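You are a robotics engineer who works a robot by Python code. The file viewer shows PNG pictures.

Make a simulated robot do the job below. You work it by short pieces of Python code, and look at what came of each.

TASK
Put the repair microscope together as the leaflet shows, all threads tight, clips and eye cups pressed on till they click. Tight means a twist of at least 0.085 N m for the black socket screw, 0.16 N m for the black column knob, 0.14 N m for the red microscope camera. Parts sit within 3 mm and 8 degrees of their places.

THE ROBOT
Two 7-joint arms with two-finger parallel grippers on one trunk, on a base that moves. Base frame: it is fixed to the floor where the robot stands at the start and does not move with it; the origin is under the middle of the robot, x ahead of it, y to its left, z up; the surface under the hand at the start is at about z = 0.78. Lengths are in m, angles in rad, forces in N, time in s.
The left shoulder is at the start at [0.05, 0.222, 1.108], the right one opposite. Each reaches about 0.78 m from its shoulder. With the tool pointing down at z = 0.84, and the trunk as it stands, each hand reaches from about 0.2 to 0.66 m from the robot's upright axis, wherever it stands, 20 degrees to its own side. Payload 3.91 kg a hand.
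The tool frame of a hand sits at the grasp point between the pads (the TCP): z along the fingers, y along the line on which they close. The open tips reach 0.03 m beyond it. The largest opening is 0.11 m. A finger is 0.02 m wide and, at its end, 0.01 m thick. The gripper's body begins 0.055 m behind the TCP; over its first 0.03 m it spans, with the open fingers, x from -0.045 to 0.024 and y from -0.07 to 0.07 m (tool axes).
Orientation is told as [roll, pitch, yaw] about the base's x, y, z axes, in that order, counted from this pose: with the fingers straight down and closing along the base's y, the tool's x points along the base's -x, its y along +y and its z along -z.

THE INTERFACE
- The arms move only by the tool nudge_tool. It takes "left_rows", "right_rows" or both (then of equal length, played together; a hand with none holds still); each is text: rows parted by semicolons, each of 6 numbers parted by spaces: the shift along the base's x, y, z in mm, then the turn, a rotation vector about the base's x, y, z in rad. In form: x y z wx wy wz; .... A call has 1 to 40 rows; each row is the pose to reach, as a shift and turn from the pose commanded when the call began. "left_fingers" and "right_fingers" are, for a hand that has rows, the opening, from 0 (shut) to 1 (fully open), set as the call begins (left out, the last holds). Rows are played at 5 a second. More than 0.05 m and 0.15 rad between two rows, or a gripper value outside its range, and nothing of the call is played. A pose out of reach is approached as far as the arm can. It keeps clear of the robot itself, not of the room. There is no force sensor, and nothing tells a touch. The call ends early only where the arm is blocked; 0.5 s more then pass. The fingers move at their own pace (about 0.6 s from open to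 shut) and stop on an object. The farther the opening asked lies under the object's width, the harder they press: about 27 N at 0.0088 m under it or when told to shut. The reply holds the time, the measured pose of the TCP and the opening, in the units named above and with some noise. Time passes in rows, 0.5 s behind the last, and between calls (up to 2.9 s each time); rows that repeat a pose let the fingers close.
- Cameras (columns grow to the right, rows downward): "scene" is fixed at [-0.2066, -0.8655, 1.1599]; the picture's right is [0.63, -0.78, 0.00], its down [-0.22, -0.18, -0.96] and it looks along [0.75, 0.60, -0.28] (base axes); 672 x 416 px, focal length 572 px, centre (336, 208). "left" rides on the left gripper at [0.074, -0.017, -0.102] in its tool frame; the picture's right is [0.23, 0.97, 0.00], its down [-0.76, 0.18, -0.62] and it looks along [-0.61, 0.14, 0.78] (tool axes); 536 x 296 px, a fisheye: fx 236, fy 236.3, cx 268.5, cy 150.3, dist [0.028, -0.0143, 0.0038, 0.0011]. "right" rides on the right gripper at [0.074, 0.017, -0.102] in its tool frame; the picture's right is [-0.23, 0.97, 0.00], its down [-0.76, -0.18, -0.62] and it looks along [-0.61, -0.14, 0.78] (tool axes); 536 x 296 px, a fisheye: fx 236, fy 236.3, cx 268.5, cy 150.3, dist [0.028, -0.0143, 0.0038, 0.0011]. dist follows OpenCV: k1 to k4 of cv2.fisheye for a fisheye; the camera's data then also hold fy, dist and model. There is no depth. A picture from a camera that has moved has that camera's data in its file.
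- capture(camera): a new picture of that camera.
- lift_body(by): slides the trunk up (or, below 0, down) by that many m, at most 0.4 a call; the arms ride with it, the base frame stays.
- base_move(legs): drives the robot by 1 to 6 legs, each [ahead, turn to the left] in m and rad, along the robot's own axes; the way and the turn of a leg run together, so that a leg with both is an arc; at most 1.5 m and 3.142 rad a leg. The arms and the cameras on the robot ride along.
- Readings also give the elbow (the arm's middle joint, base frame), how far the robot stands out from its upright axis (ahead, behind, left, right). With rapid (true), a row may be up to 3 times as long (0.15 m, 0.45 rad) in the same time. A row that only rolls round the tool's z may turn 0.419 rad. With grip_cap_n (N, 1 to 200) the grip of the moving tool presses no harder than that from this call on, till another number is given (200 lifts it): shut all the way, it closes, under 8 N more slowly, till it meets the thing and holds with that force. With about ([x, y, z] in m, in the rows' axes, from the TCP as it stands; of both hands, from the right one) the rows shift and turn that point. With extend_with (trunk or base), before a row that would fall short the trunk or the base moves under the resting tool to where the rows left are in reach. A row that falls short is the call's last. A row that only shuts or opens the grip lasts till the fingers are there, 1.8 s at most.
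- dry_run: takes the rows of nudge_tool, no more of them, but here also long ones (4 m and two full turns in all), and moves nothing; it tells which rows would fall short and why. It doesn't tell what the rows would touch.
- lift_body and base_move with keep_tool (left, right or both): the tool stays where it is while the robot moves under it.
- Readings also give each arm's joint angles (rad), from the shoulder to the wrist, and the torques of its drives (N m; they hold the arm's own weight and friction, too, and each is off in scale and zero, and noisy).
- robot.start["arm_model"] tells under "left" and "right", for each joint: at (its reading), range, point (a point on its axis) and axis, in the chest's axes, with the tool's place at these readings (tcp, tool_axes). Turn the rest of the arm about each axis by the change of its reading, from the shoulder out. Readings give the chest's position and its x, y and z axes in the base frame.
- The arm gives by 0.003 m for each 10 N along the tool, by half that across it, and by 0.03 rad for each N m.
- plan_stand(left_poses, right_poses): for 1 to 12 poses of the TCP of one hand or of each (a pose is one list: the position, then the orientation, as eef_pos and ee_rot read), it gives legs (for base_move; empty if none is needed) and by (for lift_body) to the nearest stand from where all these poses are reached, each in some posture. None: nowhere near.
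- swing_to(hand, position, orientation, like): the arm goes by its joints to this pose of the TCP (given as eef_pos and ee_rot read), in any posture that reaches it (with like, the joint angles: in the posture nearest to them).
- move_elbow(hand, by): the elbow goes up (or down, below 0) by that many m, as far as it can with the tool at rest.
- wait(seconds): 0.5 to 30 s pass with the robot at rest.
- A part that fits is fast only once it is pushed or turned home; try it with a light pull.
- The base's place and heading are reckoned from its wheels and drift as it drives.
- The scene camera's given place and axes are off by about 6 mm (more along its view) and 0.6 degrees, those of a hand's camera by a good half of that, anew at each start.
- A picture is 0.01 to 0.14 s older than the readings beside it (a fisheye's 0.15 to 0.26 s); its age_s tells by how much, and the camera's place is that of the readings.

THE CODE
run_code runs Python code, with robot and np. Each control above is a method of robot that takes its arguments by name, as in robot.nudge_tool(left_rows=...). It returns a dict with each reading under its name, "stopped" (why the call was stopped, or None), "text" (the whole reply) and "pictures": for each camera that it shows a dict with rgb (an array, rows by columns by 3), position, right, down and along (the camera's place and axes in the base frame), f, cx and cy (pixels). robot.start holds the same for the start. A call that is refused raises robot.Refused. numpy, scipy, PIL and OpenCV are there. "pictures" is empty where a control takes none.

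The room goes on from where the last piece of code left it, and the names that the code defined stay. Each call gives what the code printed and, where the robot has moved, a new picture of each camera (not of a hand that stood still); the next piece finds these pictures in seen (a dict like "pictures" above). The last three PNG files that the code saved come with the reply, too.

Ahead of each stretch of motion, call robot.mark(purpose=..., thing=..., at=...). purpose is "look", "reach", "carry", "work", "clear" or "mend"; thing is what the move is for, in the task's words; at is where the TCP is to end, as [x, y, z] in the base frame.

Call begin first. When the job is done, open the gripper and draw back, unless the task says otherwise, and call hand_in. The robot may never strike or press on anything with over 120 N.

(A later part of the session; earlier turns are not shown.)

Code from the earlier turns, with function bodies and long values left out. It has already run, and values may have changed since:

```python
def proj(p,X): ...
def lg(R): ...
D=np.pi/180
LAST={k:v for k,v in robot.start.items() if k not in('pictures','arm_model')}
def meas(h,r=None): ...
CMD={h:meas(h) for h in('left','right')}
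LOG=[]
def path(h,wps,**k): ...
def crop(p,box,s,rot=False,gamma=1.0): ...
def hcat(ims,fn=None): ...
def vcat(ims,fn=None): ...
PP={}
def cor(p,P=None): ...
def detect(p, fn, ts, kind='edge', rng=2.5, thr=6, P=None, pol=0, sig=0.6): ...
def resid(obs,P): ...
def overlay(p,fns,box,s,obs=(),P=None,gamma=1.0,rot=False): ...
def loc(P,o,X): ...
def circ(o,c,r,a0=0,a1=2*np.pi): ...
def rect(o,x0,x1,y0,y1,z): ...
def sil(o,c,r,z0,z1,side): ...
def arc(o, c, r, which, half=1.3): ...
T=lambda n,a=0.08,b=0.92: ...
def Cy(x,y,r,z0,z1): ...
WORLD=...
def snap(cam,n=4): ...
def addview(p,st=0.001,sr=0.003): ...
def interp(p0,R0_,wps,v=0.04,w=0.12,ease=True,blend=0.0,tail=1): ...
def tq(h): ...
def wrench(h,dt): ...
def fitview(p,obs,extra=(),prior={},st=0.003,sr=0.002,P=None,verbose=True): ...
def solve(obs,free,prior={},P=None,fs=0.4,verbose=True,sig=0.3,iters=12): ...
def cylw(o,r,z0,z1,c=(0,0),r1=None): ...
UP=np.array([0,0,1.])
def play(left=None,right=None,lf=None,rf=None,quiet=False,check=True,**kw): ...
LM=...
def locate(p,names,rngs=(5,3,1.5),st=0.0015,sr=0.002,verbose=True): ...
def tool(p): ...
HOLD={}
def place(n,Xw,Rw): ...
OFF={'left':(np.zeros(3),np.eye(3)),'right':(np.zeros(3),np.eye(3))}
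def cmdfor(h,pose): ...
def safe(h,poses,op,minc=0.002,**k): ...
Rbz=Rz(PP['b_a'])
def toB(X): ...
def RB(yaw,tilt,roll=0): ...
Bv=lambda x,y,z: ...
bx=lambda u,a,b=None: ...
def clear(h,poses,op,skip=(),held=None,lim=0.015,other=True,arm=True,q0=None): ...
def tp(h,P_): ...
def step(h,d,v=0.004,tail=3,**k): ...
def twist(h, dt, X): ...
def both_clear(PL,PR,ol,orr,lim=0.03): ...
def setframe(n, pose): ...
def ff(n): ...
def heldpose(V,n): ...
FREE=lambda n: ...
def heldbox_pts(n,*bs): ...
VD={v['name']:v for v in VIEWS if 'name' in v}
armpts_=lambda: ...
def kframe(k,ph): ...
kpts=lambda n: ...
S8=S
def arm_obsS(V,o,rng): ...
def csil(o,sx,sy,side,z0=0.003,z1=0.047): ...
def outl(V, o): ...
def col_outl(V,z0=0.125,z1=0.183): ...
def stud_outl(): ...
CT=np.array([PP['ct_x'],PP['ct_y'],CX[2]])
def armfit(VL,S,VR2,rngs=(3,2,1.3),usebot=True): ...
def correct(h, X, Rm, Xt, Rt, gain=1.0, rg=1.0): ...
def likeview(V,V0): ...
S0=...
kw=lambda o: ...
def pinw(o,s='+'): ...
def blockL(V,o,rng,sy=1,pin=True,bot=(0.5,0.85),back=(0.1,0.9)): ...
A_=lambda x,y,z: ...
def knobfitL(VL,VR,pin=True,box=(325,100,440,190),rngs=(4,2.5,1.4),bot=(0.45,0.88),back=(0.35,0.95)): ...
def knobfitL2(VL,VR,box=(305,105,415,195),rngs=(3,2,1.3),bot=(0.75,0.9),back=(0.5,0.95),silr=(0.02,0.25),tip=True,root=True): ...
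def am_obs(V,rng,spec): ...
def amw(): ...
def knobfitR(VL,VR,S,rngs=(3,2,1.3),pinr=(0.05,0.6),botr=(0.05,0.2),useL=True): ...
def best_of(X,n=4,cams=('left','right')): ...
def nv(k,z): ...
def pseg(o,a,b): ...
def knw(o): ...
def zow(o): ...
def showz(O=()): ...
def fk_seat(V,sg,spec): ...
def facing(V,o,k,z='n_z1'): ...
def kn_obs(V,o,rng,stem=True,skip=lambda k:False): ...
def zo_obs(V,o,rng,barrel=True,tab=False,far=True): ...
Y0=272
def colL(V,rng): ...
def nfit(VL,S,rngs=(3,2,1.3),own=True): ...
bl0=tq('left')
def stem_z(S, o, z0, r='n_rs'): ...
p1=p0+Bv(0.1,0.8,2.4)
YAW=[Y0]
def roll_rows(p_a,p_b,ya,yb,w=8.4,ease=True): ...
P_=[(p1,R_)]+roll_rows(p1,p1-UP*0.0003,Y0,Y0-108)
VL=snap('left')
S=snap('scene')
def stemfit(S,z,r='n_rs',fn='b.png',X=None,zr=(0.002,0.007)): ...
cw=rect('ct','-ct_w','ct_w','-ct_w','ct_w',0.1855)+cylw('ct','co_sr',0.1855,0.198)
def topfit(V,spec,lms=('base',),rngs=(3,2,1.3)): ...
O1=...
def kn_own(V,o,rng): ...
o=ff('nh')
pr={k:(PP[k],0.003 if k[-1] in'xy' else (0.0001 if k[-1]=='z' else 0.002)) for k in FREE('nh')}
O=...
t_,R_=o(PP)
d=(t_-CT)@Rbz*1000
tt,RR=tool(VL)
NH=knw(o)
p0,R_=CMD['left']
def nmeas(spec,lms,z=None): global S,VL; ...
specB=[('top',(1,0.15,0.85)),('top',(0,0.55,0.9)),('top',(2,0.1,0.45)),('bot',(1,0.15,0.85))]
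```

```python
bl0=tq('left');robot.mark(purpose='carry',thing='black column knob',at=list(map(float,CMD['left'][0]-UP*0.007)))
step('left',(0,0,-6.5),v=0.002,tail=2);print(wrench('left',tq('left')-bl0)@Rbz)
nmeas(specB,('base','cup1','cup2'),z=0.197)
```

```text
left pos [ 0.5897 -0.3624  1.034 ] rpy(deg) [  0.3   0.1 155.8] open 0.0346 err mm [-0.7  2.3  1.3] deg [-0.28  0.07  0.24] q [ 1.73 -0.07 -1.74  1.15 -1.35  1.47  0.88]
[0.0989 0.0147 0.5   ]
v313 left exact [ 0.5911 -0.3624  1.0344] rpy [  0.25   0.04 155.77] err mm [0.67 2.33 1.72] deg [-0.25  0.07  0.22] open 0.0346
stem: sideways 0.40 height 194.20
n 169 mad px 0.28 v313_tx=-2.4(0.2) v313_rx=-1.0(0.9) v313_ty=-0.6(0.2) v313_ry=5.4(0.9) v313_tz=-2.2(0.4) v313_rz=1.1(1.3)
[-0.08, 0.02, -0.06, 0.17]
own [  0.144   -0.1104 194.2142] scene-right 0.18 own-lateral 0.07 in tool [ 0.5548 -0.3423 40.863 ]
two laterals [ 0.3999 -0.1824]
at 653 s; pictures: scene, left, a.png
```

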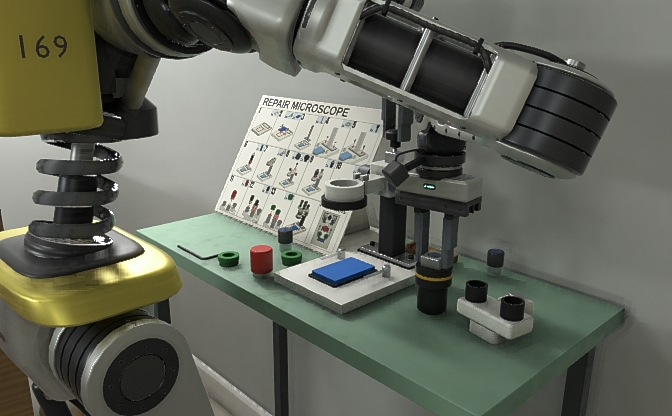

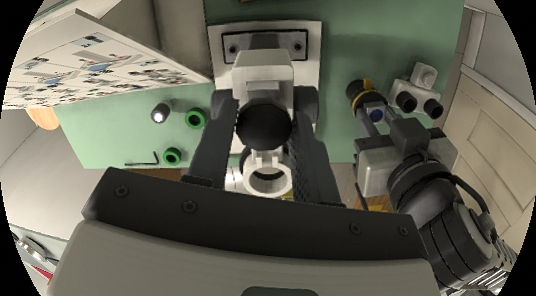

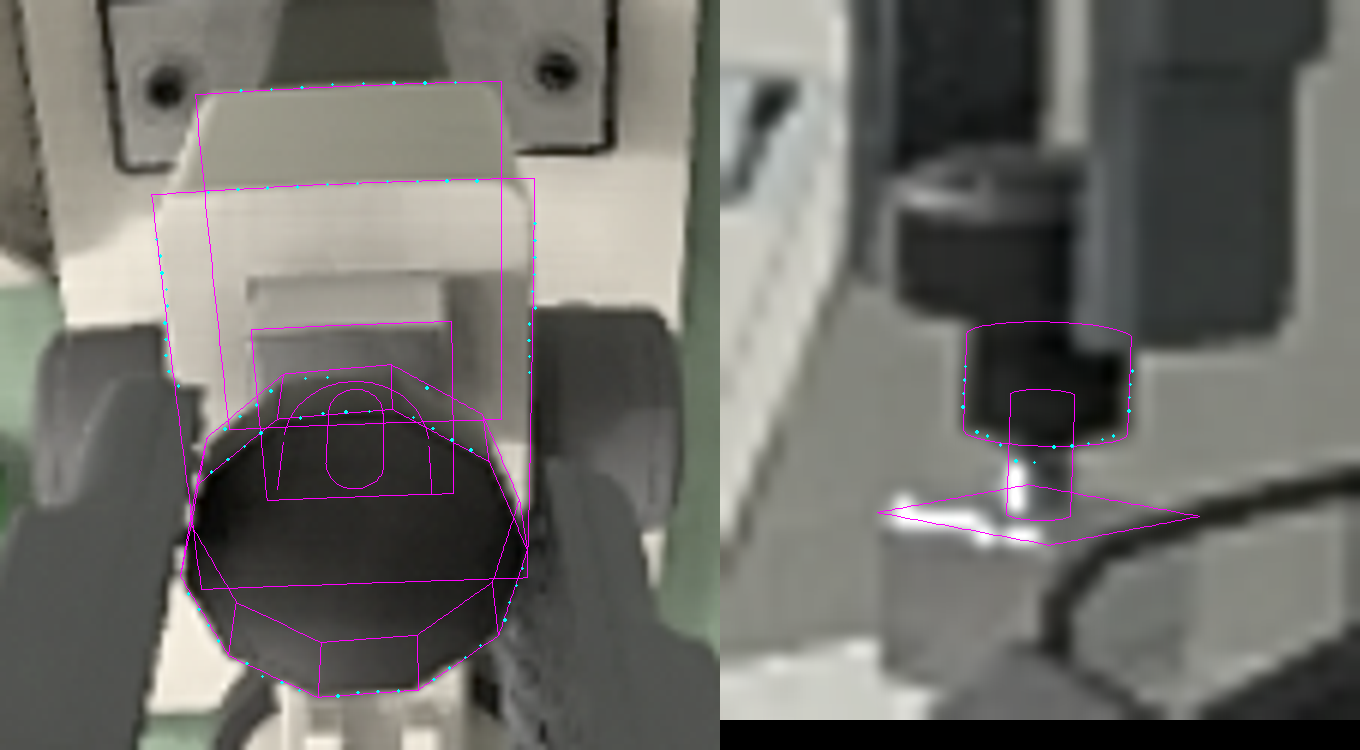

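```python
step('left',(0,0,-5),v=0.002,tail=2);print(wrench('left',tq('left')-bl0)@Rbz)
S=snap('scene');likeview(S,S0);OS,os_=stemfit(S,0.1915);overlay(S,cw+cylw(os_,'n_rs',0,0.01),(375,120,415,165),16,OS,gamma=0.8).save('a.png');VL=snap('left')
```

```text
left pos [ 0.589  -0.3626  1.0309] rpy(deg) [  0.2   0.2 155.8] open 0.0346 err mm [-1.4  2.1  3.2] deg [-0.23 -0.09  0.24] q [ 1.73 -0.07 -1.74  1.15 -1.35  1.46  0.88]
[1.2337 1.9021 6.    ]
stem: sideways 0.20 height 191.94
v316 left exact [ 0.5905 -0.362   1.0316] rpy [  0.12   0.19 155.71] err mm [0.13 2.71 3.89] deg [-0.19 -0.12  0.17] open 0.0346
at 655 s; pictures: scene, a.png
```

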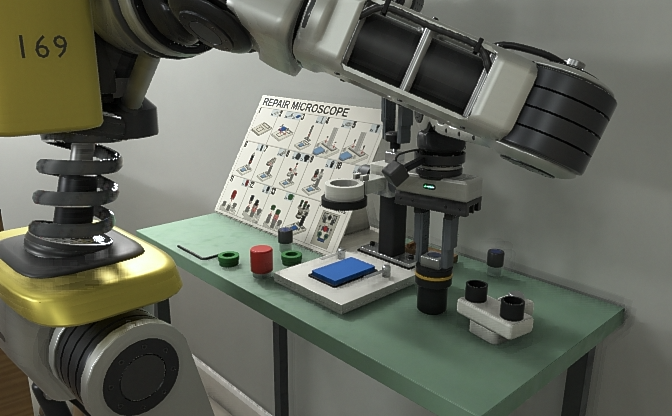

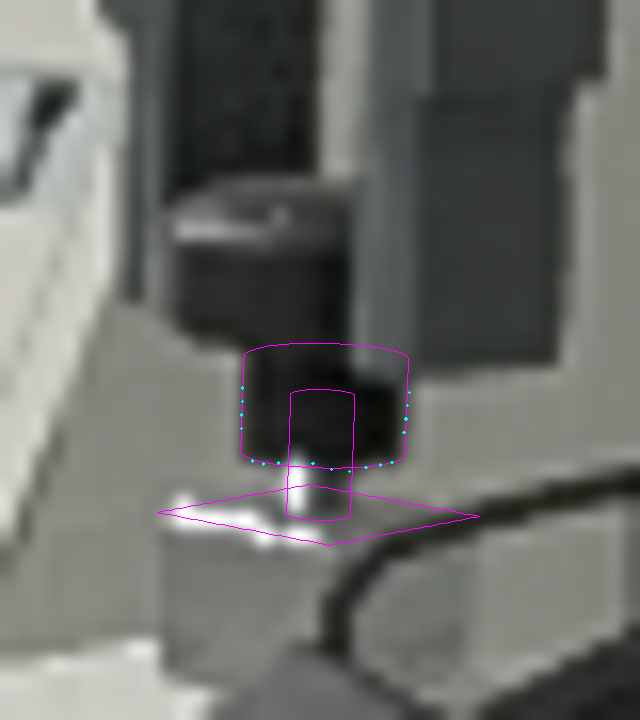

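```python
p0,R_=CMD['left'];bK=np.array([-0.0013,0,0]);KC=p0+R_@bK;print(toB(KC)*1000)
def roll2(Ka,Kb,ya,yb,b=np.zeros(3),w=22):
    return [(p-R@b,R) for p,R in roll_rows(Ka,Kb,ya,yb,w=w)]
robot.mark(purpose='work',thing='black column knob',at=list(map(float,KC)))
P_=roll2(KC+UP*0.0008,KC+UP*0.0002,164,-52,bK,w=15);play(left=P_+[P_[-1]],rapid=True,check=False);TURN=[216]
S=snap('scene');likeview(S,S0);OS,os_=stemfit(S,0.1915);print(twist('left',tq('left')-bl0,CT+UP*0.2),tq('left'));overlay(S,cw+cylw(os_,'n_rs',0,0.01),(375,120,415,165),16,OS,gamma=0.8).save('a.png');VL=snap('left')
```

```text
[  1.8571  -1.1359 230.2   ]
left pos [ 0.5893 -0.3599  1.0314] rpy(deg) [  0.4   0.1 -60.2] open 0.0346 err mm [0.7 3.1 3.5] deg [ 0.3  -0.29  0.29] q [ 1.64 -0.06 -1.61  1.16 -1.5   1.56 -2.86]
stem: sideways 0.19 height 190.98
(array([-2. , -2.1, -5.7]), np.float64(0.098)) [15.57 -0.61  4.75  0.51  0.26 -0.35  0.08]
v318 left exact [ 0.5883 -0.3605  1.0319] rpy [  0.43   0.01 -60.19] err mm [-0.29  2.49  4.01] deg [ 0.23 -0.37  0.26] open 0.0346
at 658 s; pictures: scene, left, a.png
```

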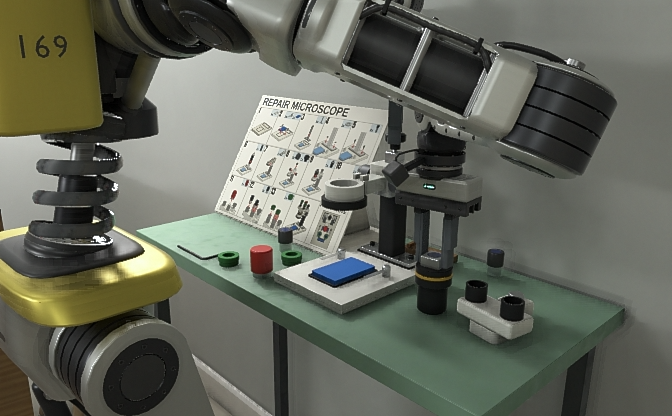

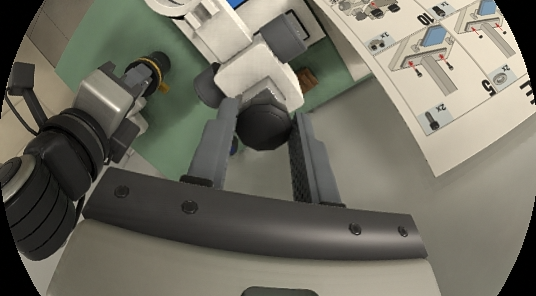

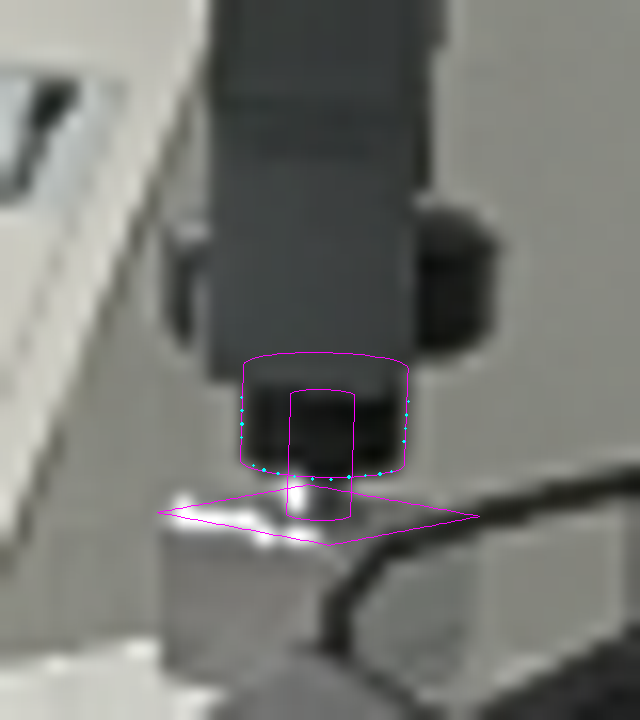

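```python
ZK=[KC+UP*0.0002]
def nstroke(h='left',ya=272,yb=-52,dz=-1.15,op=0.044,cl=0.031,w=23,yfrom=None,Z=None):
    Z=ZK if Z is None else Z;K=Z[0];yfrom=yb if yfrom is None else yfrom
    P_=[CMD[h],(K,RB(yfrom,0))]+roll_rows(K,K,yfrom,ya,w=w);play(**{h:P_,h[0]+'f':op/0.11},rapid=True,check=False,quiet=True)
    P_=[(K,RB(ya,0))]*2+roll_rows(K,K+UP*dz*1e-3,ya,yb,w=w*0.85);play(**{h:P_+[P_[-1]],h[0]+'f':cl/0.11},rapid=True,check=False,quiet=True);Z[0]=K+UP*dz*1e-3;TURN[0]+=ya-yb
    print('turned',TURN[0],'open',LAST[h+'_opening'],'tq',tq(h),'err',np.round((meas(h)[0]-CMD[h][0])@Rbz*1000,1),np.round(lg(meas(h)[1]@CMD[h][1].T)/D,2))
ims=[]
for i in range(2):
    nstroke();S=snap('scene');likeview(S,S0);OS,os_=stemfit(S,PP['sf_z']-0.001);VL=snap('left')
    ims.append(vcat([overlay(S,cw+cylw(os_,'n_rs',0,0.01),(375,125,415,165),10,OS,gamma=0.8),crop(VL,(225,80,305,160),5,gamma=0.6)]))
hcat(ims,'a.png')
```

```text
turned 540 open 0.0349 tq [17.06 -0.79  4.99  0.35  0.28 -0.11  0.09] err [-0.3  3.   1.1] [ 0.11 -0.2   0.18]
stem: sideways 0.17 height 190.00
v320 left exact [ 0.5886 -0.3611  1.0297] rpy [  0.3   -0.1  -60.35] err mm [-0.67  3.09  2.97] deg [ 0.06 -0.32  0.1 ] open 0.0349
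turned 864 open 0.0351 tq [18.5  -0.83  5.34  0.31  0.26 -0.14  0.1 ] err [-1.6  0.8  1.4] [ 0.07 -0.36  0.3 ]
stem: sideways 0.03 height 188.56
v322 left exact [ 0.59   -0.3618  1.027 ] rpy [  0.28  -0.03 -60.22] err mm [0.76 2.4  1.42] deg [ 0.11 -0.26  0.24] open 0.0351
at 676 s; pictures: scene, left, a.png
```

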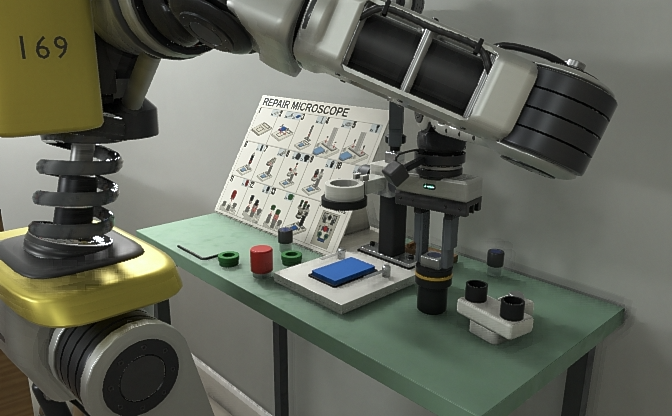

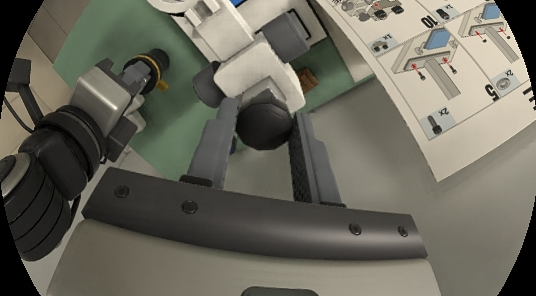

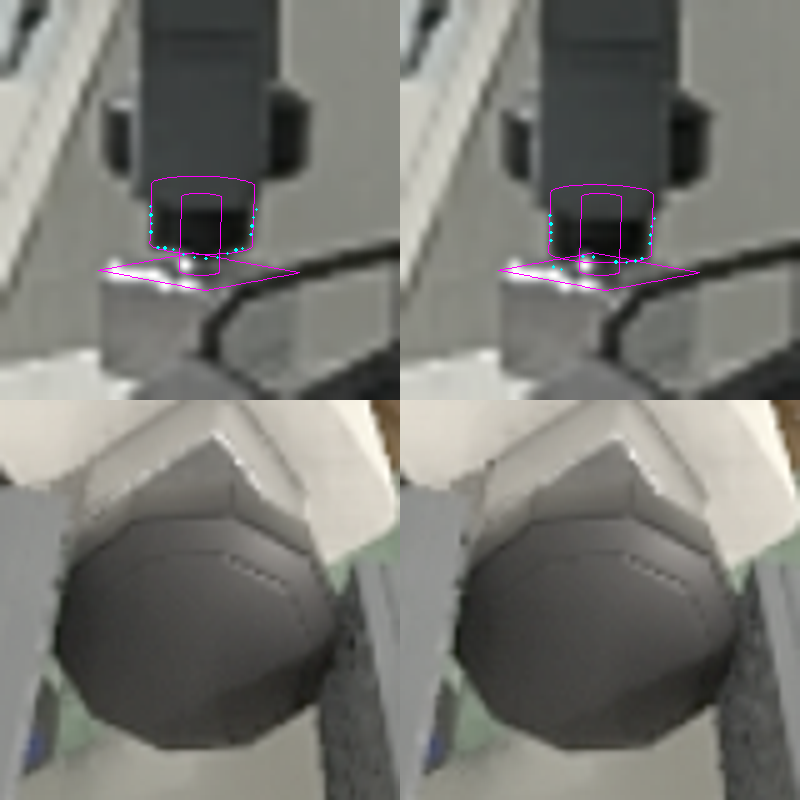

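```python
ims=[];VLref=VL
def kn_turn(V):
    setframe('nh',heldpose(V,'knob'));o=ff('nh');pr={k:(PP[k],0.003 if k[-1] in'xyz' else 0.002) for k in FREE('nh')};best=None
    for w0 in np.arange(-18,18,6)*D:
        Q=dict(PP);PP['nh_w']=w0;pr['nh_w']=(w0,0.2)
        for rng in(3,2,1.3):O=kn_own(V,o,rng);solve(O,FREE('nh'),pr,verbose=False)
        r=np.concatenate(resid(O,PP));s=np.sum(np.exp(-(r/0.4)**2))
        if best is None or s>best[0]:best=(s,PP['nh_w'])
        PP.update(Q)
    return round((best[1]/D+18)%36-18,1)
print('flats vs hand',kn_turn(VL))
for i in range(2):
    nstroke();S=snap('scene');likeview(S,S0);OS,os_=stemfit(S,PP['sf_z']-0.001);VL=snap('left');a=kn_turn(VL);print('flats vs hand',a)
    ims.append(vcat([overlay(S,cw+cylw(os_,'n_rs',0,0.01),(375,125,415,165),10,OS,gamma=0.8),crop(VL,(225,80,305,160),5,gamma=0.6)]))
    if abs(a)>5 or abs(tq('left')[6]-0.09)>0.08:break
hcat(ims,'a.png')
```

```text
flats vs hand -1.2
turned 1188 open 0.0351 tq [18.29  0.2   5.04 -0.3   0.06 -0.01  0.12] err [-1.   1.6  0.9] [-0.21 -0.32  0.12]
stem: sideways 0.10 height 186.72
v324 left exact [ 0.5906 -0.3625  1.0278] rpy [  0.3   -0.33 -60.31] err mm [1.37 1.67 3.36] deg [-0.14 -0.43  0.15] open 0.0351
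flats vs hand -0.7
turned 1512 open 0.0351 tq [19.48 -1.44  5.25  0.13  0.16 -0.47 -0.09] err [-1.5  1.9  1.4] [ 0.17 -0.3   0.58]
stem: sideways 0.10 height 186.60
v326 left exact [ 0.5887 -0.3616  1.0256] rpy [  0.42   0.16 -59.95] err mm [-0.54  2.57  2.31] deg [ 0.35 -0.28  0.51] open 0.0351
flats vs hand -4.8
at 694 s; pictures: scene, a.png
```

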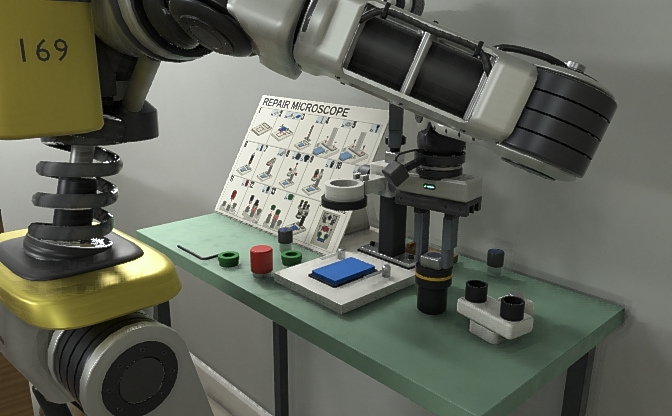

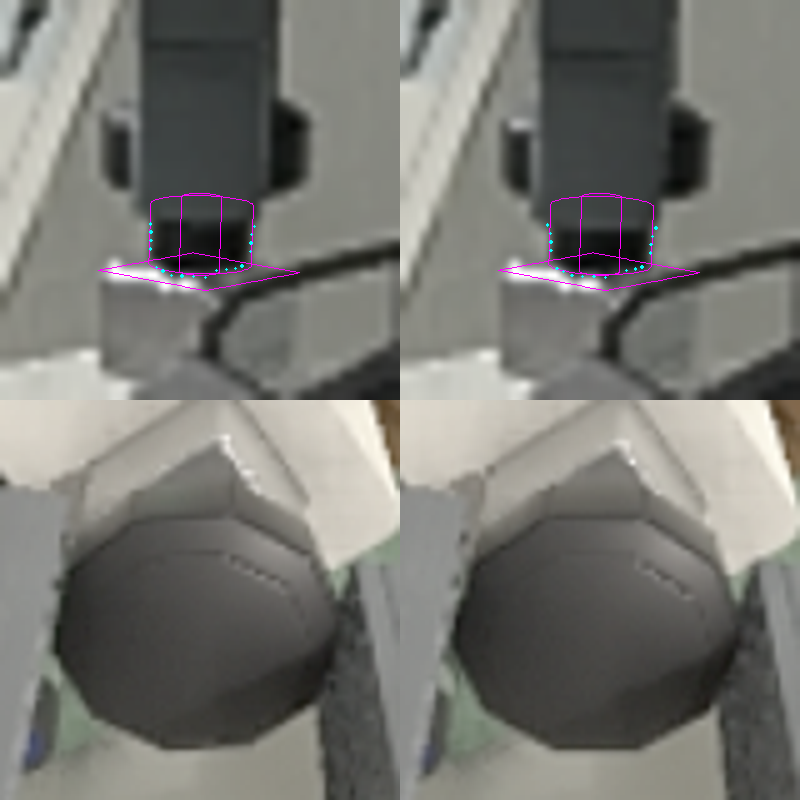

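```python
rs=[robot.capture(camera='left') for i in range(6)];print([k for k in rs[0] if k!='pictures']);print([r.get('left_joint torques') for r in rs]);print(rs[0]['text'][:300])
print([(L_['time_s'],L_['left_joint torques'][6],round(L_['left_joint angles'][6],2)) for L_ in LOG[-14:]])
```

```text
['stopped', 'text', 'taken']
[None, None, None, None, None, None]
taken
[(647.4, 0.13, 2.75), (650.8, 0.12, 0.89), (651.6, 0.18, 0.88), (653.3, 0.16, 0.88), (654.8, 0.15, 0.89), (658.4, 0.08, -2.86), (662.6, 0.17, 2.76), (667.2, 0.09, -2.87), (671.4, 0.14, 2.76), (676.0, 0.1, -2.86), (680.5, 0.17, 2.76), (685.1, 0.12, -2.87), (689.4, 0.12, 2.76), (694.0, -0.09, -2.86)]
at 694 s; pictures: none, as the robot has not moved
```

```python
VLe=VL;nstroke(ya=-16,yb=-52,dz=0.0,cl=0.0280,w=10.5)
VL=snap('left');print('flats vs hand',kn_turn(VL));S=snap('scene');likeview(S,S0);OS,os_=stemfit(S,0.1865)
hcat([crop(VLe,(215,60,315,160),7,gamma=0.6),crop(VL,(215,60,315,160),7,gamma=0.6)],'a.png')
```

```text
turned 1548 open 0.0351 tq [18.61 -1.62  5.4   0.21  0.19 -0.52 -0.23] err [-1.3  1.8  1.4] [ 0.15 -0.38  1.15]
v327 left exact [ 0.5892 -0.3624  1.025 ] rpy [  0.52  -0.08 -59.47] err mm [-0.02  1.73  1.65] deg [ 0.19 -0.49  0.99] open 0.0351
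flats vs hand -3.7
stem: sideways 0.07 height 186.59
at 698 s; pictures: scene, a.png
```

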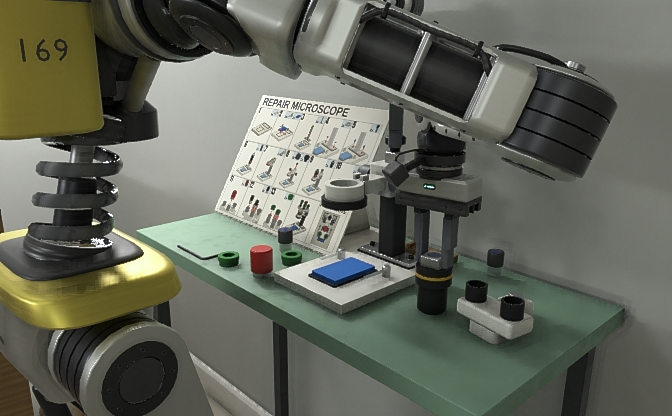

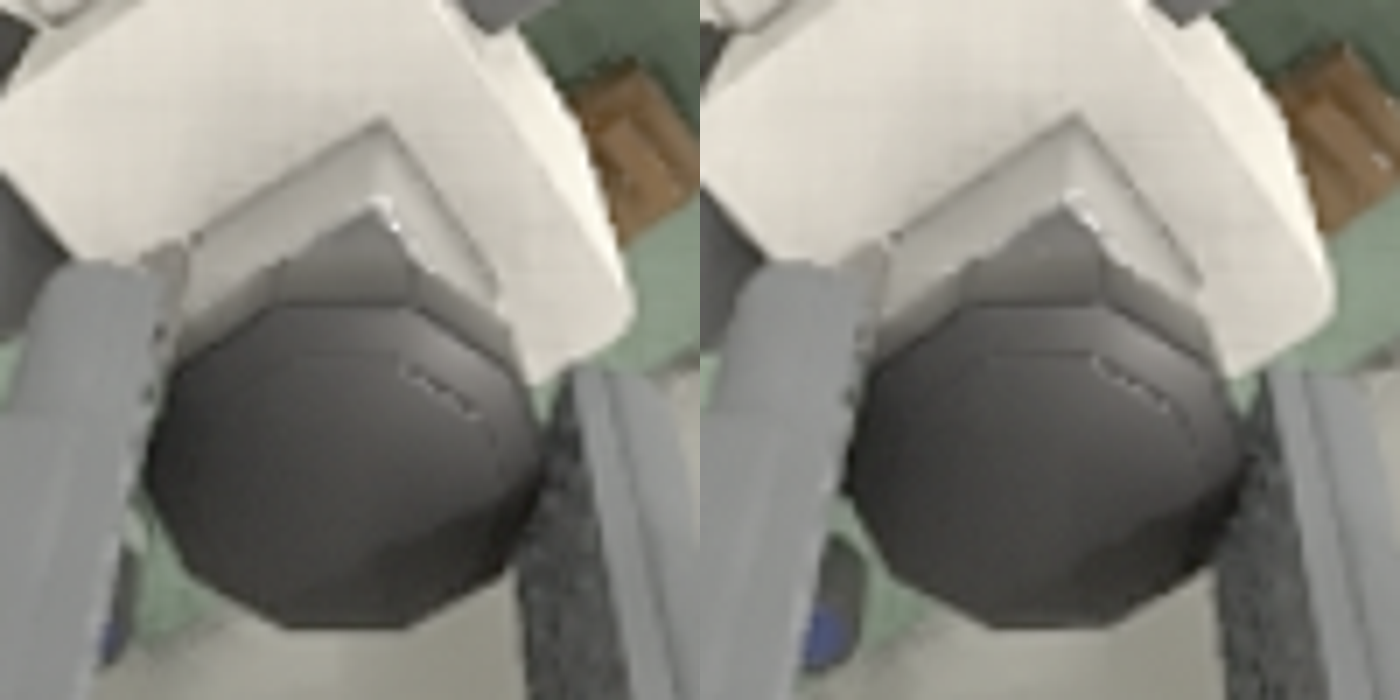

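```python
WORLD['cknob']=[Cy(*CT[:2],0.018,CT[2]+0.2,CT[2]+0.215),Cy(*CT[:2],0.009,CT[2]+0.186,CT[2]+0.2)];WORLD['column']=WORLD['column'][:2]
RD=np.array([PP['rd_x'],PP['rd_y'],0.78]);RG=A_(-0.1149,0,0.0335);print(toB(RD),toB(RG))
p0,R_=CMD['left'];l2=p0+UP*0.035
for yw in(0,45,90):
    hovR=(RD+UP*0.10,RB(yw,0));pkR=(RD+UP*0.058,RB(yw,0))
    PL=interp(l2,R_,[(l2+Bv(-60,70,0),RB(-52+0.35*(yw+52),0)),(hovR[0]+Bv(10,10,60),RB(-52+0.85*(yw+52),0)),hovR,pkR],v=0.035,w=0.14,blend=0.025,tail=1)
    print(yw);clear('left',PL,0.052,lim=0.03,skip=('red',))
    pz=(RG+UP*(0.1023-0.0425),RB(0,0));ph=(RG+UP*0.09,RB(0,0))
    PRt=interp(*CMD['right'],[(CMD['right'][0]+UP*0.17,CMD['right'][1]),(pz[0]+UP*0.06,pz[1]),pz,ph],v=0.04,blend=0.02)
    both_clear(PL+[pkR]*len(PRt),[CMD['right']]*len(PL)+PRt,0.04,0.11)
B_=best_of(RD+UP*0.025,30);print([(b[1],b[3]) for b in B_])
hcat([crop(VD[b[1]],bx(b[2],45),3.3,gamma=0.7) for b in B_[::8] if b[1] in VD]+[crop(S8,bx(proj(cor(S8),RD+UP*0.025),22),7,gamma=0.7)],'a.png')
```

```text
[-0.1908  0.1185 -0.0175] [-0.1147  0.0004  0.1517]
0
left 14 rows; near: finger-base 11.5@12, finger-cknob 18.3@0, finger-cup1 27.7@12, finger-table 28.5@12 | ik err 0.0000 margin 0.22 q_end [ 1.27  0.4  -1.93  2.06 -2.05  1.31 -1.4 ]
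two arms: hands 40@24, Lhand-Rarm 79@0, Rhand-Larm 37@23, arms 143@23
45
left 17 rows; near: finger-base 12.7@15, finger-cknob 18.0@0, finger-table 28.5@15 | ik err 0.0000 margin 0.21 q_end [ 1.26  0.4  -1.92  2.06 -2.06  1.31 -0.62]
two arms: hands 40@27, Lhand-Rarm 76@0, Rhand-Larm 37@26, arms 143@26
90
left 22 rows; near: cam-arm 11.0@20, finger-cknob 17.7@1, finger-cup2 21.1@20, finger-table 28.5@20 | ik err 0.0000 margin 0.21 q_end [ 1.26  0.4  -1.91  2.06 -2.06  1.32  0.17]
two arms: hands 40@32, Lhand-Rarm 75@0, Rhand-Larm 37@31, arms 143@31
[('v8', 43), ('v6', 43), ('v9', 43), ('v10', 44), ('v37', 44), ('v39', 45), ('v33', 48), ('v5', 49), ('v40', 51), ('v11', 55), ('v216', 34), ('v214', 33), ('v211', 33), ('v97', 21), ('v139', 16), ('v140', 16), ('v141', 16), ('v142', 16), ('v208', 32), ('v293', 37), ('v143', 16), ('v205', 31), ('v290', 36), ('v287', 35), ('v202', 30), ('v199', 29), ('v295', 34), ('v284', 33), ('v196', 28), ('v193', 28)]
at 698 s; pictures: a.png
```

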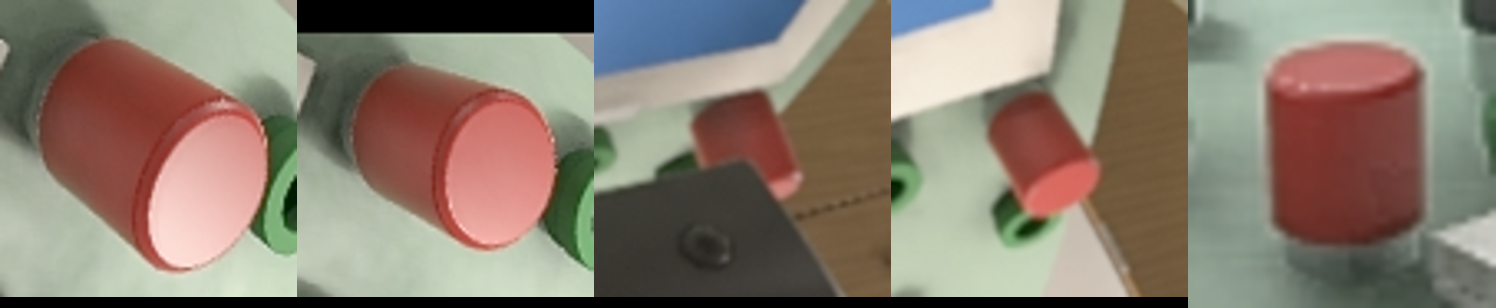

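```python
p0,R_=CMD['left'];l2=p0+UP*0.035
OFF['left']=(np.array([-0.001,0.001,0.0]),np.eye(3));OFF['right']=(np.array([-0.001,0.0005,-0.0003]),np.eye(3))
hovR=cmdfor('left',(RD+UP*0.10,RB(20,0)))
PL=interp(l2,R_,[(l2+Bv(-50,80,0),RB(-27,0)),(hovR[0]+Bv(10,15,60),RB(10,0)),hovR],v=0.035,w=0.14,blend=0.025,tail=2)
WORLD.pop('zoom',None);LM.pop('zoom',None)
zpts=heldbox_pts('zoom',(-0.015,0.015,-0.015,0.015,0,0.042),(-0.021,0.021,-0.005,0.005,0,0.042),(-0.005,0.005,-0.021,0.021,0,0.042),(-0.026,0.026,-0.026,0.026,0.042,0.071),(0.026,0.042,-0.005,0.005,0.042,0.054))
HOLD['zoom']=(np.array([-0.0006,0.0003,0.1024]),np.diag([-1.,1,-1]))
abZ=cmdfor('right',place('zoom',RG+UP*0.005,Rbz));pr_,Rr=CMD['right']
PR=[CMD['right']]*2+path('right',[(pr_+UP*0.012,Rr)],v=0.006,ease=False,tail=0)+interp(pr_+UP*0.012,Rr,[(pr_+UP*0.16+Bv(-10,10,0),Rr),(abZ[0]+Bv(0,-70,16),abZ[1]),(abZ[0]+Bv(0,-3,14),abZ[1]),abZ],v=0.03,blend=0.02,tail=2)
safe('left',tp('left',PL),0.052,other=False,lim=0.025);safe('right',tp('right',PR),0.03,held=zpts,other=False,lim=0.025,skip=('table',));g_=both_clear(PL,PR,0.052,0.03);assert g_>0.02
robot.mark(purpose='clear',thing='black column knob',at=list(map(float,l2)))
play(left=[(p0,R_)]*2+interp(p0,R_,[(l2,R_)],v=0.018,tail=0),lf=0.052/0.11,quiet=True)
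robot.mark(purpose='carry',thing='zoom body (left hand goes to the red camera)',at=list(map(float,abZ[0])))
play(left=PL,right=PR)
VL=snap('left');VR2=snap('right');S=snap('scene');likeview(S,S0)
crop(VL,(0,0,536,296),2.4).save('a.png');crop(VR2,(0,0,536,296),2.4).save('b.png');crop(S,(290,80,450,230),6,gamma=0.8).save('c.png')
```

```text
left 15 rows; near: finger-cknob 17.4@0, finger-red 22.5@12 | ik err 0.0000 margin 0.22 q_end [ 1.38  0.4  -1.89  2.14 -1.94  1.34 -1.02]
right 19 rows; near: held-arm 4.9@16, held-head 19.8@0 | ik err 0.0000 margin 0.33 q_end [ 1.82  0.55 -1.68  2.06  1.77 -1.49  1.53]
two arms: hands 41@16, Lhand-Rarm 76@0, Rhand-Larm 47@18, arms 136@18
left pos [ 0.4171 -0.2182  0.8817] rpy(deg) [ 0.2 -0.2 11.6] open 0.0522 err mm [-0.2  0.3  1.7] deg [ 0.27 -0.18  0.09] q [ 1.4   0.39 -1.91  2.14 -1.92  1.33 -1.01]
right pos [ 0.474  -0.3471  1.0558] rpy(deg) [ 0.1  0.1 -8.1] open 0.0297 err mm [-0.5 -0.9 -1.1] deg [0.13 0.1  0.32] q [ 1.53  0.54 -1.36  2.06  1.63 -1.75  1.56]
v329 left exact [ 0.4167 -0.217   0.8818] rpy [ 0.29 -0.22 11.69] err mm [-0.64  1.51  1.77] deg [ 0.33 -0.16  0.15] open 0.0522
v330 right exact [ 0.4733 -0.3468  1.0551] rpy [-0.03  0.08 -8.19] err mm [-1.19 -0.67 -1.79] deg [-0.02  0.08  0.27] open 0.0297
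at 704 s; pictures: scene, right, left, a.png, b.png, c.png
```

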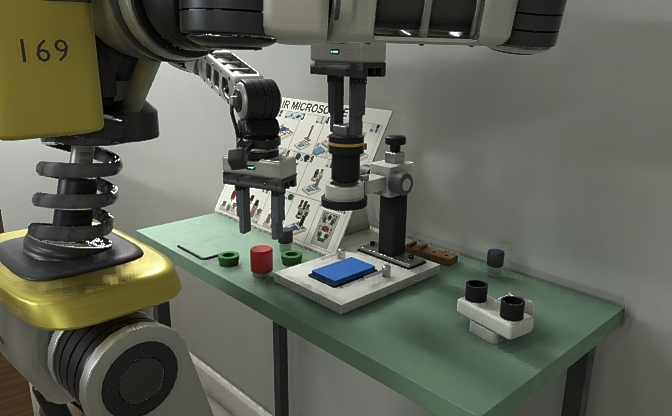

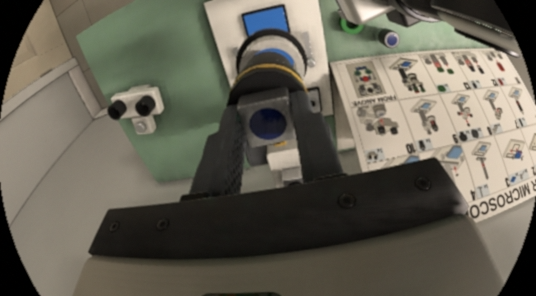

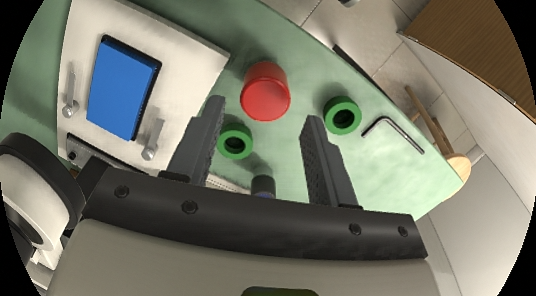

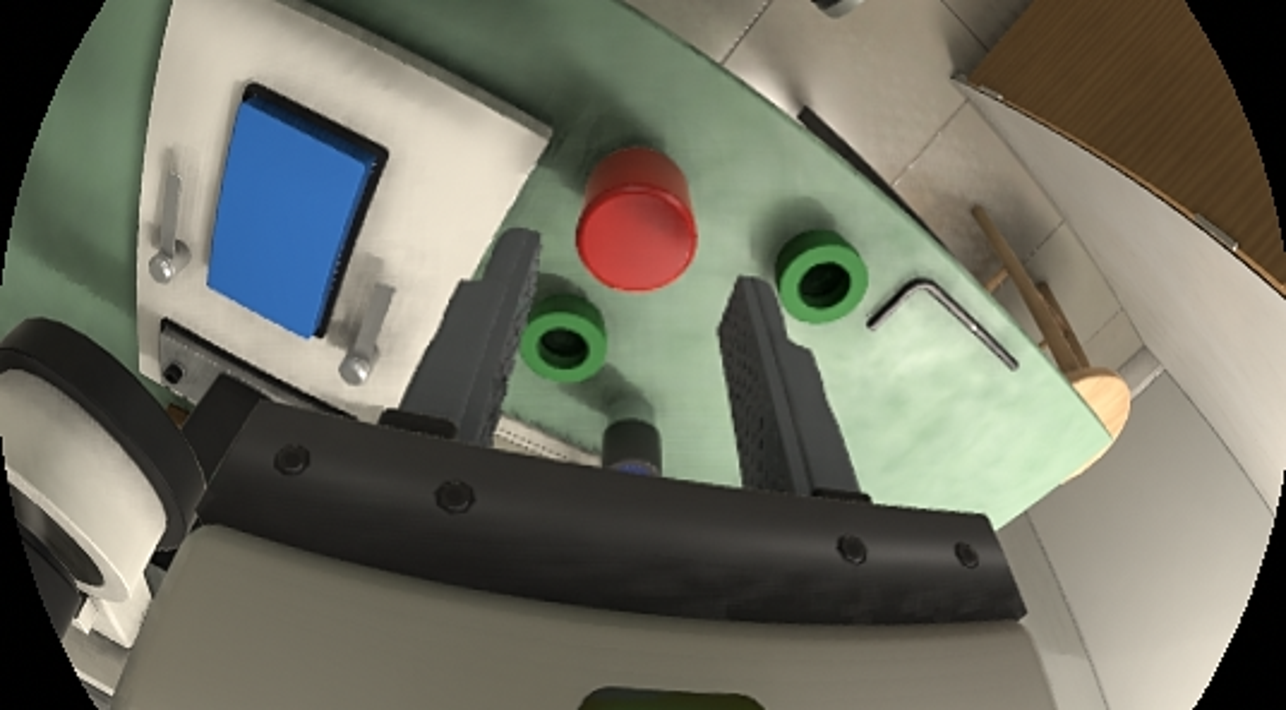

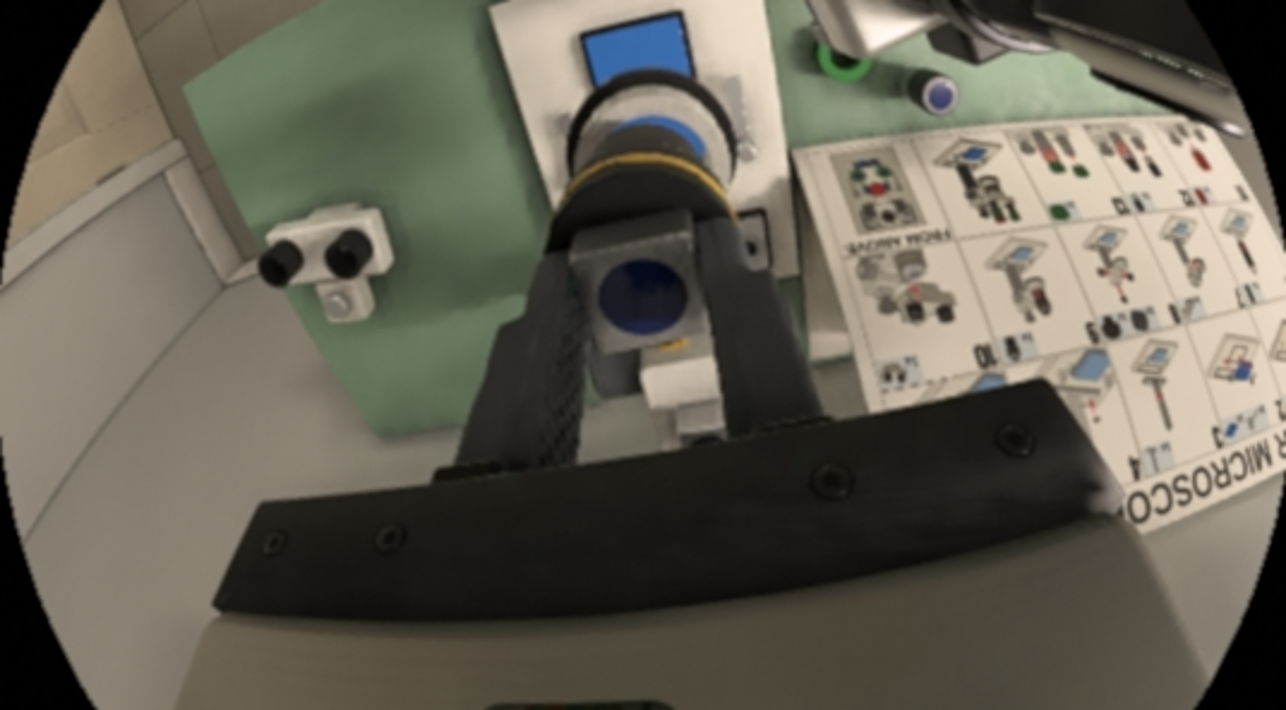

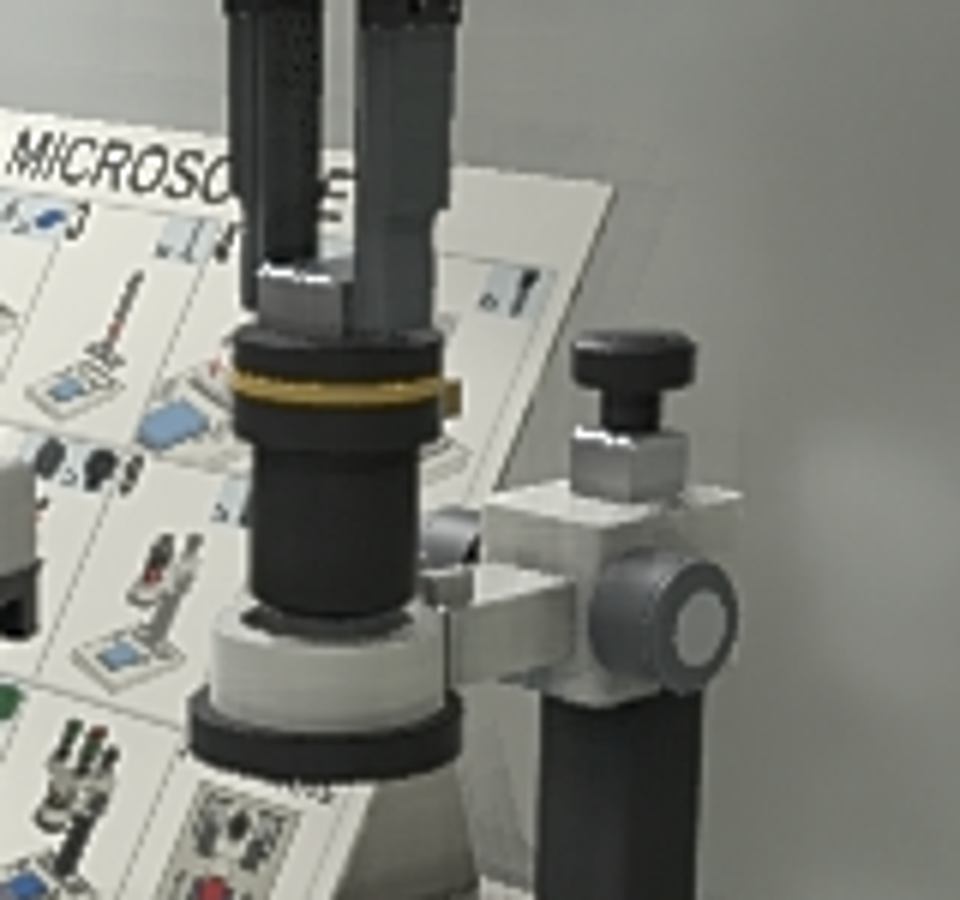

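```python
VLred=VL
def ring_obs(V,o,rng,own):
    c=lambda z:(0,0,z);O=[]
    e=lambda f,n,thr=3,a=0.08,b=0.92:O.append(detect(V,f,T(n,a,b),'edge',rng,thr))
    if own:e(arc(o,c(0),'a_ro','near',1.2),16);e(arc(o,c(0),'a_ri','near',0.9),14);e(arc(o,c('a_zl-a_zr'),'a_rl','near',1.3),16)
    else:
        for s in(1,-1):e(sil(o,c(0),'a_ro',-0.018,-0.003,s),6,2);e(sil(o,c(0),'a_rl',-0.032,-0.024,s),4)
        e(arc(o,c('-a_zr'),'a_rl','near',1.3),16);e(arc(o,c('a_zl-a_zr'),'a_ro','near',1.3),16);e(arc(o,c(0),'a_ri','near',1.1),12)
    return O
PP.update(rg_x=RG[0],rg_y=RG[1],rg_z=RG[2],rg_a=PP['b_a'])
def zfit(VR,S,rngs=(3,2,1.3),bottom=True,fitring=True,zr=(0.004,0.036)):
    OL=locate(VR,['base','mat','eye1'],verbose=False)
    if fitring:
        pr={k:(PP[k],0.001) for k in('rg_x','rg_y','rg_z')}
        for rng in rngs:O1=ring_obs(VR,'rg',rng,True)+ring_obs(S,'rg',min(rng,2),False);solve(O1,list(pr),pr,verbose=False)
    for o_ in OL:o_['w']=0.3
    for rng in rngs:O1=ring_obs(VR,'rg',rng,True);fitview(VR,O1+OL,st=0.002,sr=0.003,verbose=False)
    O1+=ring_obs(S,'rg',1.3,False);RGm=loc(PP,'rg',[0,0,0]);print('ring',np.round((RGm-RG)@Rbz*1000,2),[round(float(np.median(r)),2) if len(r) else None for r in resid(O1,PP)])
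    setframe('zh',heldpose(VR,'zoom'));o=ff('zh');ZH=zow(o);pr={k:(PP[k],0.002 if k[-1] in'xyz' else 0.005) for k in FREE('zh')};print('hold',np.round((o(PP)[0]-RGm)@Rbz*1000,2))
    for rng in rngs:
        O=[detect(VR,ZH['lens'][0],T(16,0,0.94),'edge',rng,2),detect(VR,ZH['boss0'][3],T(8),'edge',rng,2),detect(VR,ZH['boss'][1],T(8),'edge',rng,3)]+([detect(VR,arc(o,(0,0,0),'z_r0','near',0.75),T(10),'edge',rng,3)] if bottom else [])
        O+=[detect(S,sil(o,(0,0,0),'z_r0',*zr,s),T(10),'edge',min(rng,2),3) for s in(1,-1)]+[detect(S,sil(o,(0,0,0),'z_r1',a,b,s),T(3),'edge',min(rng,2),3) for s in(1,-1) for a,b in((0.063,0.069),)]+[detect(S,arc(o,(0,0,'z_h0'),'z_r1','near',1.3),T(10),'edge',min(rng,2),1.5),detect(S,ZH['boss0'][3],T(6),'edge',min(rng,2),3)]+([detect(S,arc(o,(0,0,0),'z_r0','near',1.2),T(10),'edge',min(rng,2),2)] if bottom else [])
        solve(O,FREE('zh'),pr,verbose=False)
    t_,R_=o(PP);print('zoom - ring',np.round((t_-RGm)@Rbz*1000,2),np.round(lg(Rbz.T@R_)/D,2),[round(float(np.median(r)),2) if len(r) else None for r in resid(O,PP)])
    rw=[circ('rg',(0,0,0),'a_ro'),circ('rg',(0,0,0),'a_ri')];zw=[f for k in ZH for f in ZH[k]]
    hcat([overlay(VR,rw+zw,(215,20,325,160),5.5,O+O1,gamma=0.7),overlay(S,rw+zw,(310,115,385,215),7.7,O+O1,gamma=0.7)],'a.png');return t_,R_,RGm
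tZ,RZ,RGm=zfit(VR2,S)
```

```text
ring [ 0.56  0.97 -0.85] [-0.17, 0.03, 0.04, 0.36, -0.01, 0.71, 0.7, -0.02, -0.02, 0.34]
hold [-0.17 -3.42  4.14]
zoom - ring [-0.05 -3.27  4.78] [0.34 0.09 0.04] [0.09, -0.22, -0.39, 0.05, 0.22, -0.52, 0.49, -0.53, 1.12, 0.36, -0.67]
at 704 s; pictures: a.png
```

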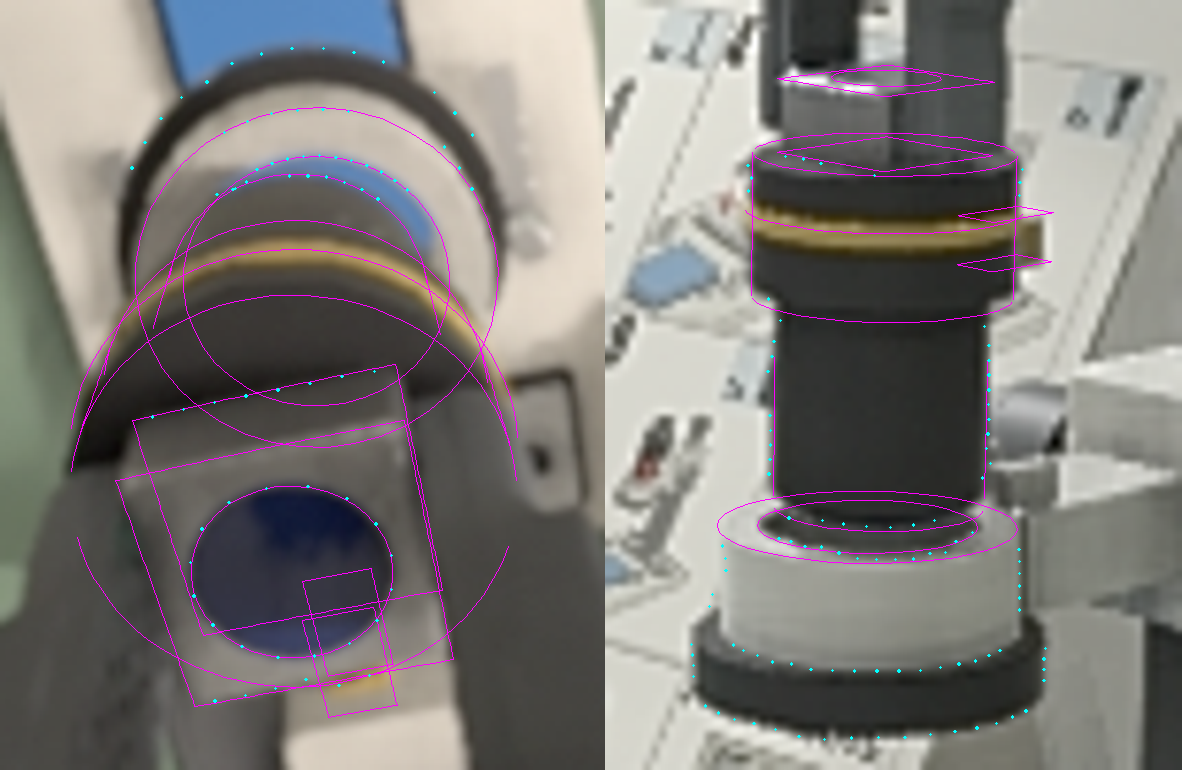

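```python
VRz1,Sz1=VR2,S
locate(VLred,['base','mat','cup1','cup2'])
PP.update(re_x=RD[0],re_y=RD[1],re_z=0.78,d_r=0.0185,d_z0=0.010,d_z1=0.046,d_h=0.048,d_rt=0.0165,d_rc=0.015)
def rew(o): return dict(side=[sil(o,(0,0,0),'d_r',0.012,0.044,s) for s in(1,-1)],bot=[arc(o,(0,0,'d_z0'),'d_r','near',1.4)],far=[arc(o,(0,0,'d_z1'),'d_r','far',1.4)],top=[circ(o,(0,0,'d_h'),'d_rt')],col=[sil(o,(0,0,0),'d_rc',0.001,0.007,s) for s in(1,-1)]+[arc(o,(0,0,0),'d_rc','near',1.3)])
RW=rew('re');V8,V37=VD['v8'],VD['v37']
pr={}
for V in(V8,V37):
    for k,v in addview(V,0.001,0.001).items():PP.setdefault(k,0.)
    for a in'xyz':pr[V['name']+'_t'+a]=(PP[V['name']+'_t'+a],0.0007)
for rng in(3,2,1.2):
    O=[]
    for V in(VLred,V8,V37,S8):
        O+=[detect(V,f,T(8),'edge',rng,4) for f in RW['side']]+[detect(V,RW['bot'][0],T(12),'edge',rng,4),detect(V,arc('re',(0,0,'d_h'),'d_rt','near',1.2),T(12),'edge',min(rng,1.5),3)]
    O+=[detect(VLred,RW['far'][0],T(14),'edge',rng,4)]+[detect(S8,f,T(5),'edge',min(rng,2),2) for f in RW['col']]
    solve(O,['re_x','re_y','d_r','d_z0','d_z1','d_h','d_rt','d_rc']+list(pr),pr,verbose=['re','d_'] if rng<1.5 else False)
rw_=[f for k in RW for f in RW[k]];hcat([overlay(V,rw_,bx(proj(cor(V),RD+UP*0.028),w),400/(2*w),O,gamma=0.7) for V,w in((VLred,40),(V8,50),(V37,45),(S8,22))],'a.png')
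```

```text
n 125 mad px 0.14 v329_tx=0.3(0.2) v329_rx=1.6(0.9) v329_ty=-1.1(0.3) v329_ry=-0.5(0.9) v329_tz=-1.7(0.2) v329_rz=-2.3(0.6)
n 186 mad px 0.19 re_x=415.8(0.1) re_y=-218.1(0.1) d_r=18.7(0.0) d_z0=10.4(0.2) d_z1=46.6(0.3) d_h=47.5(0.2) d_rt=16.2(0.1) d_rc=15.5(0.2)
at 704 s; pictures: a.png
```

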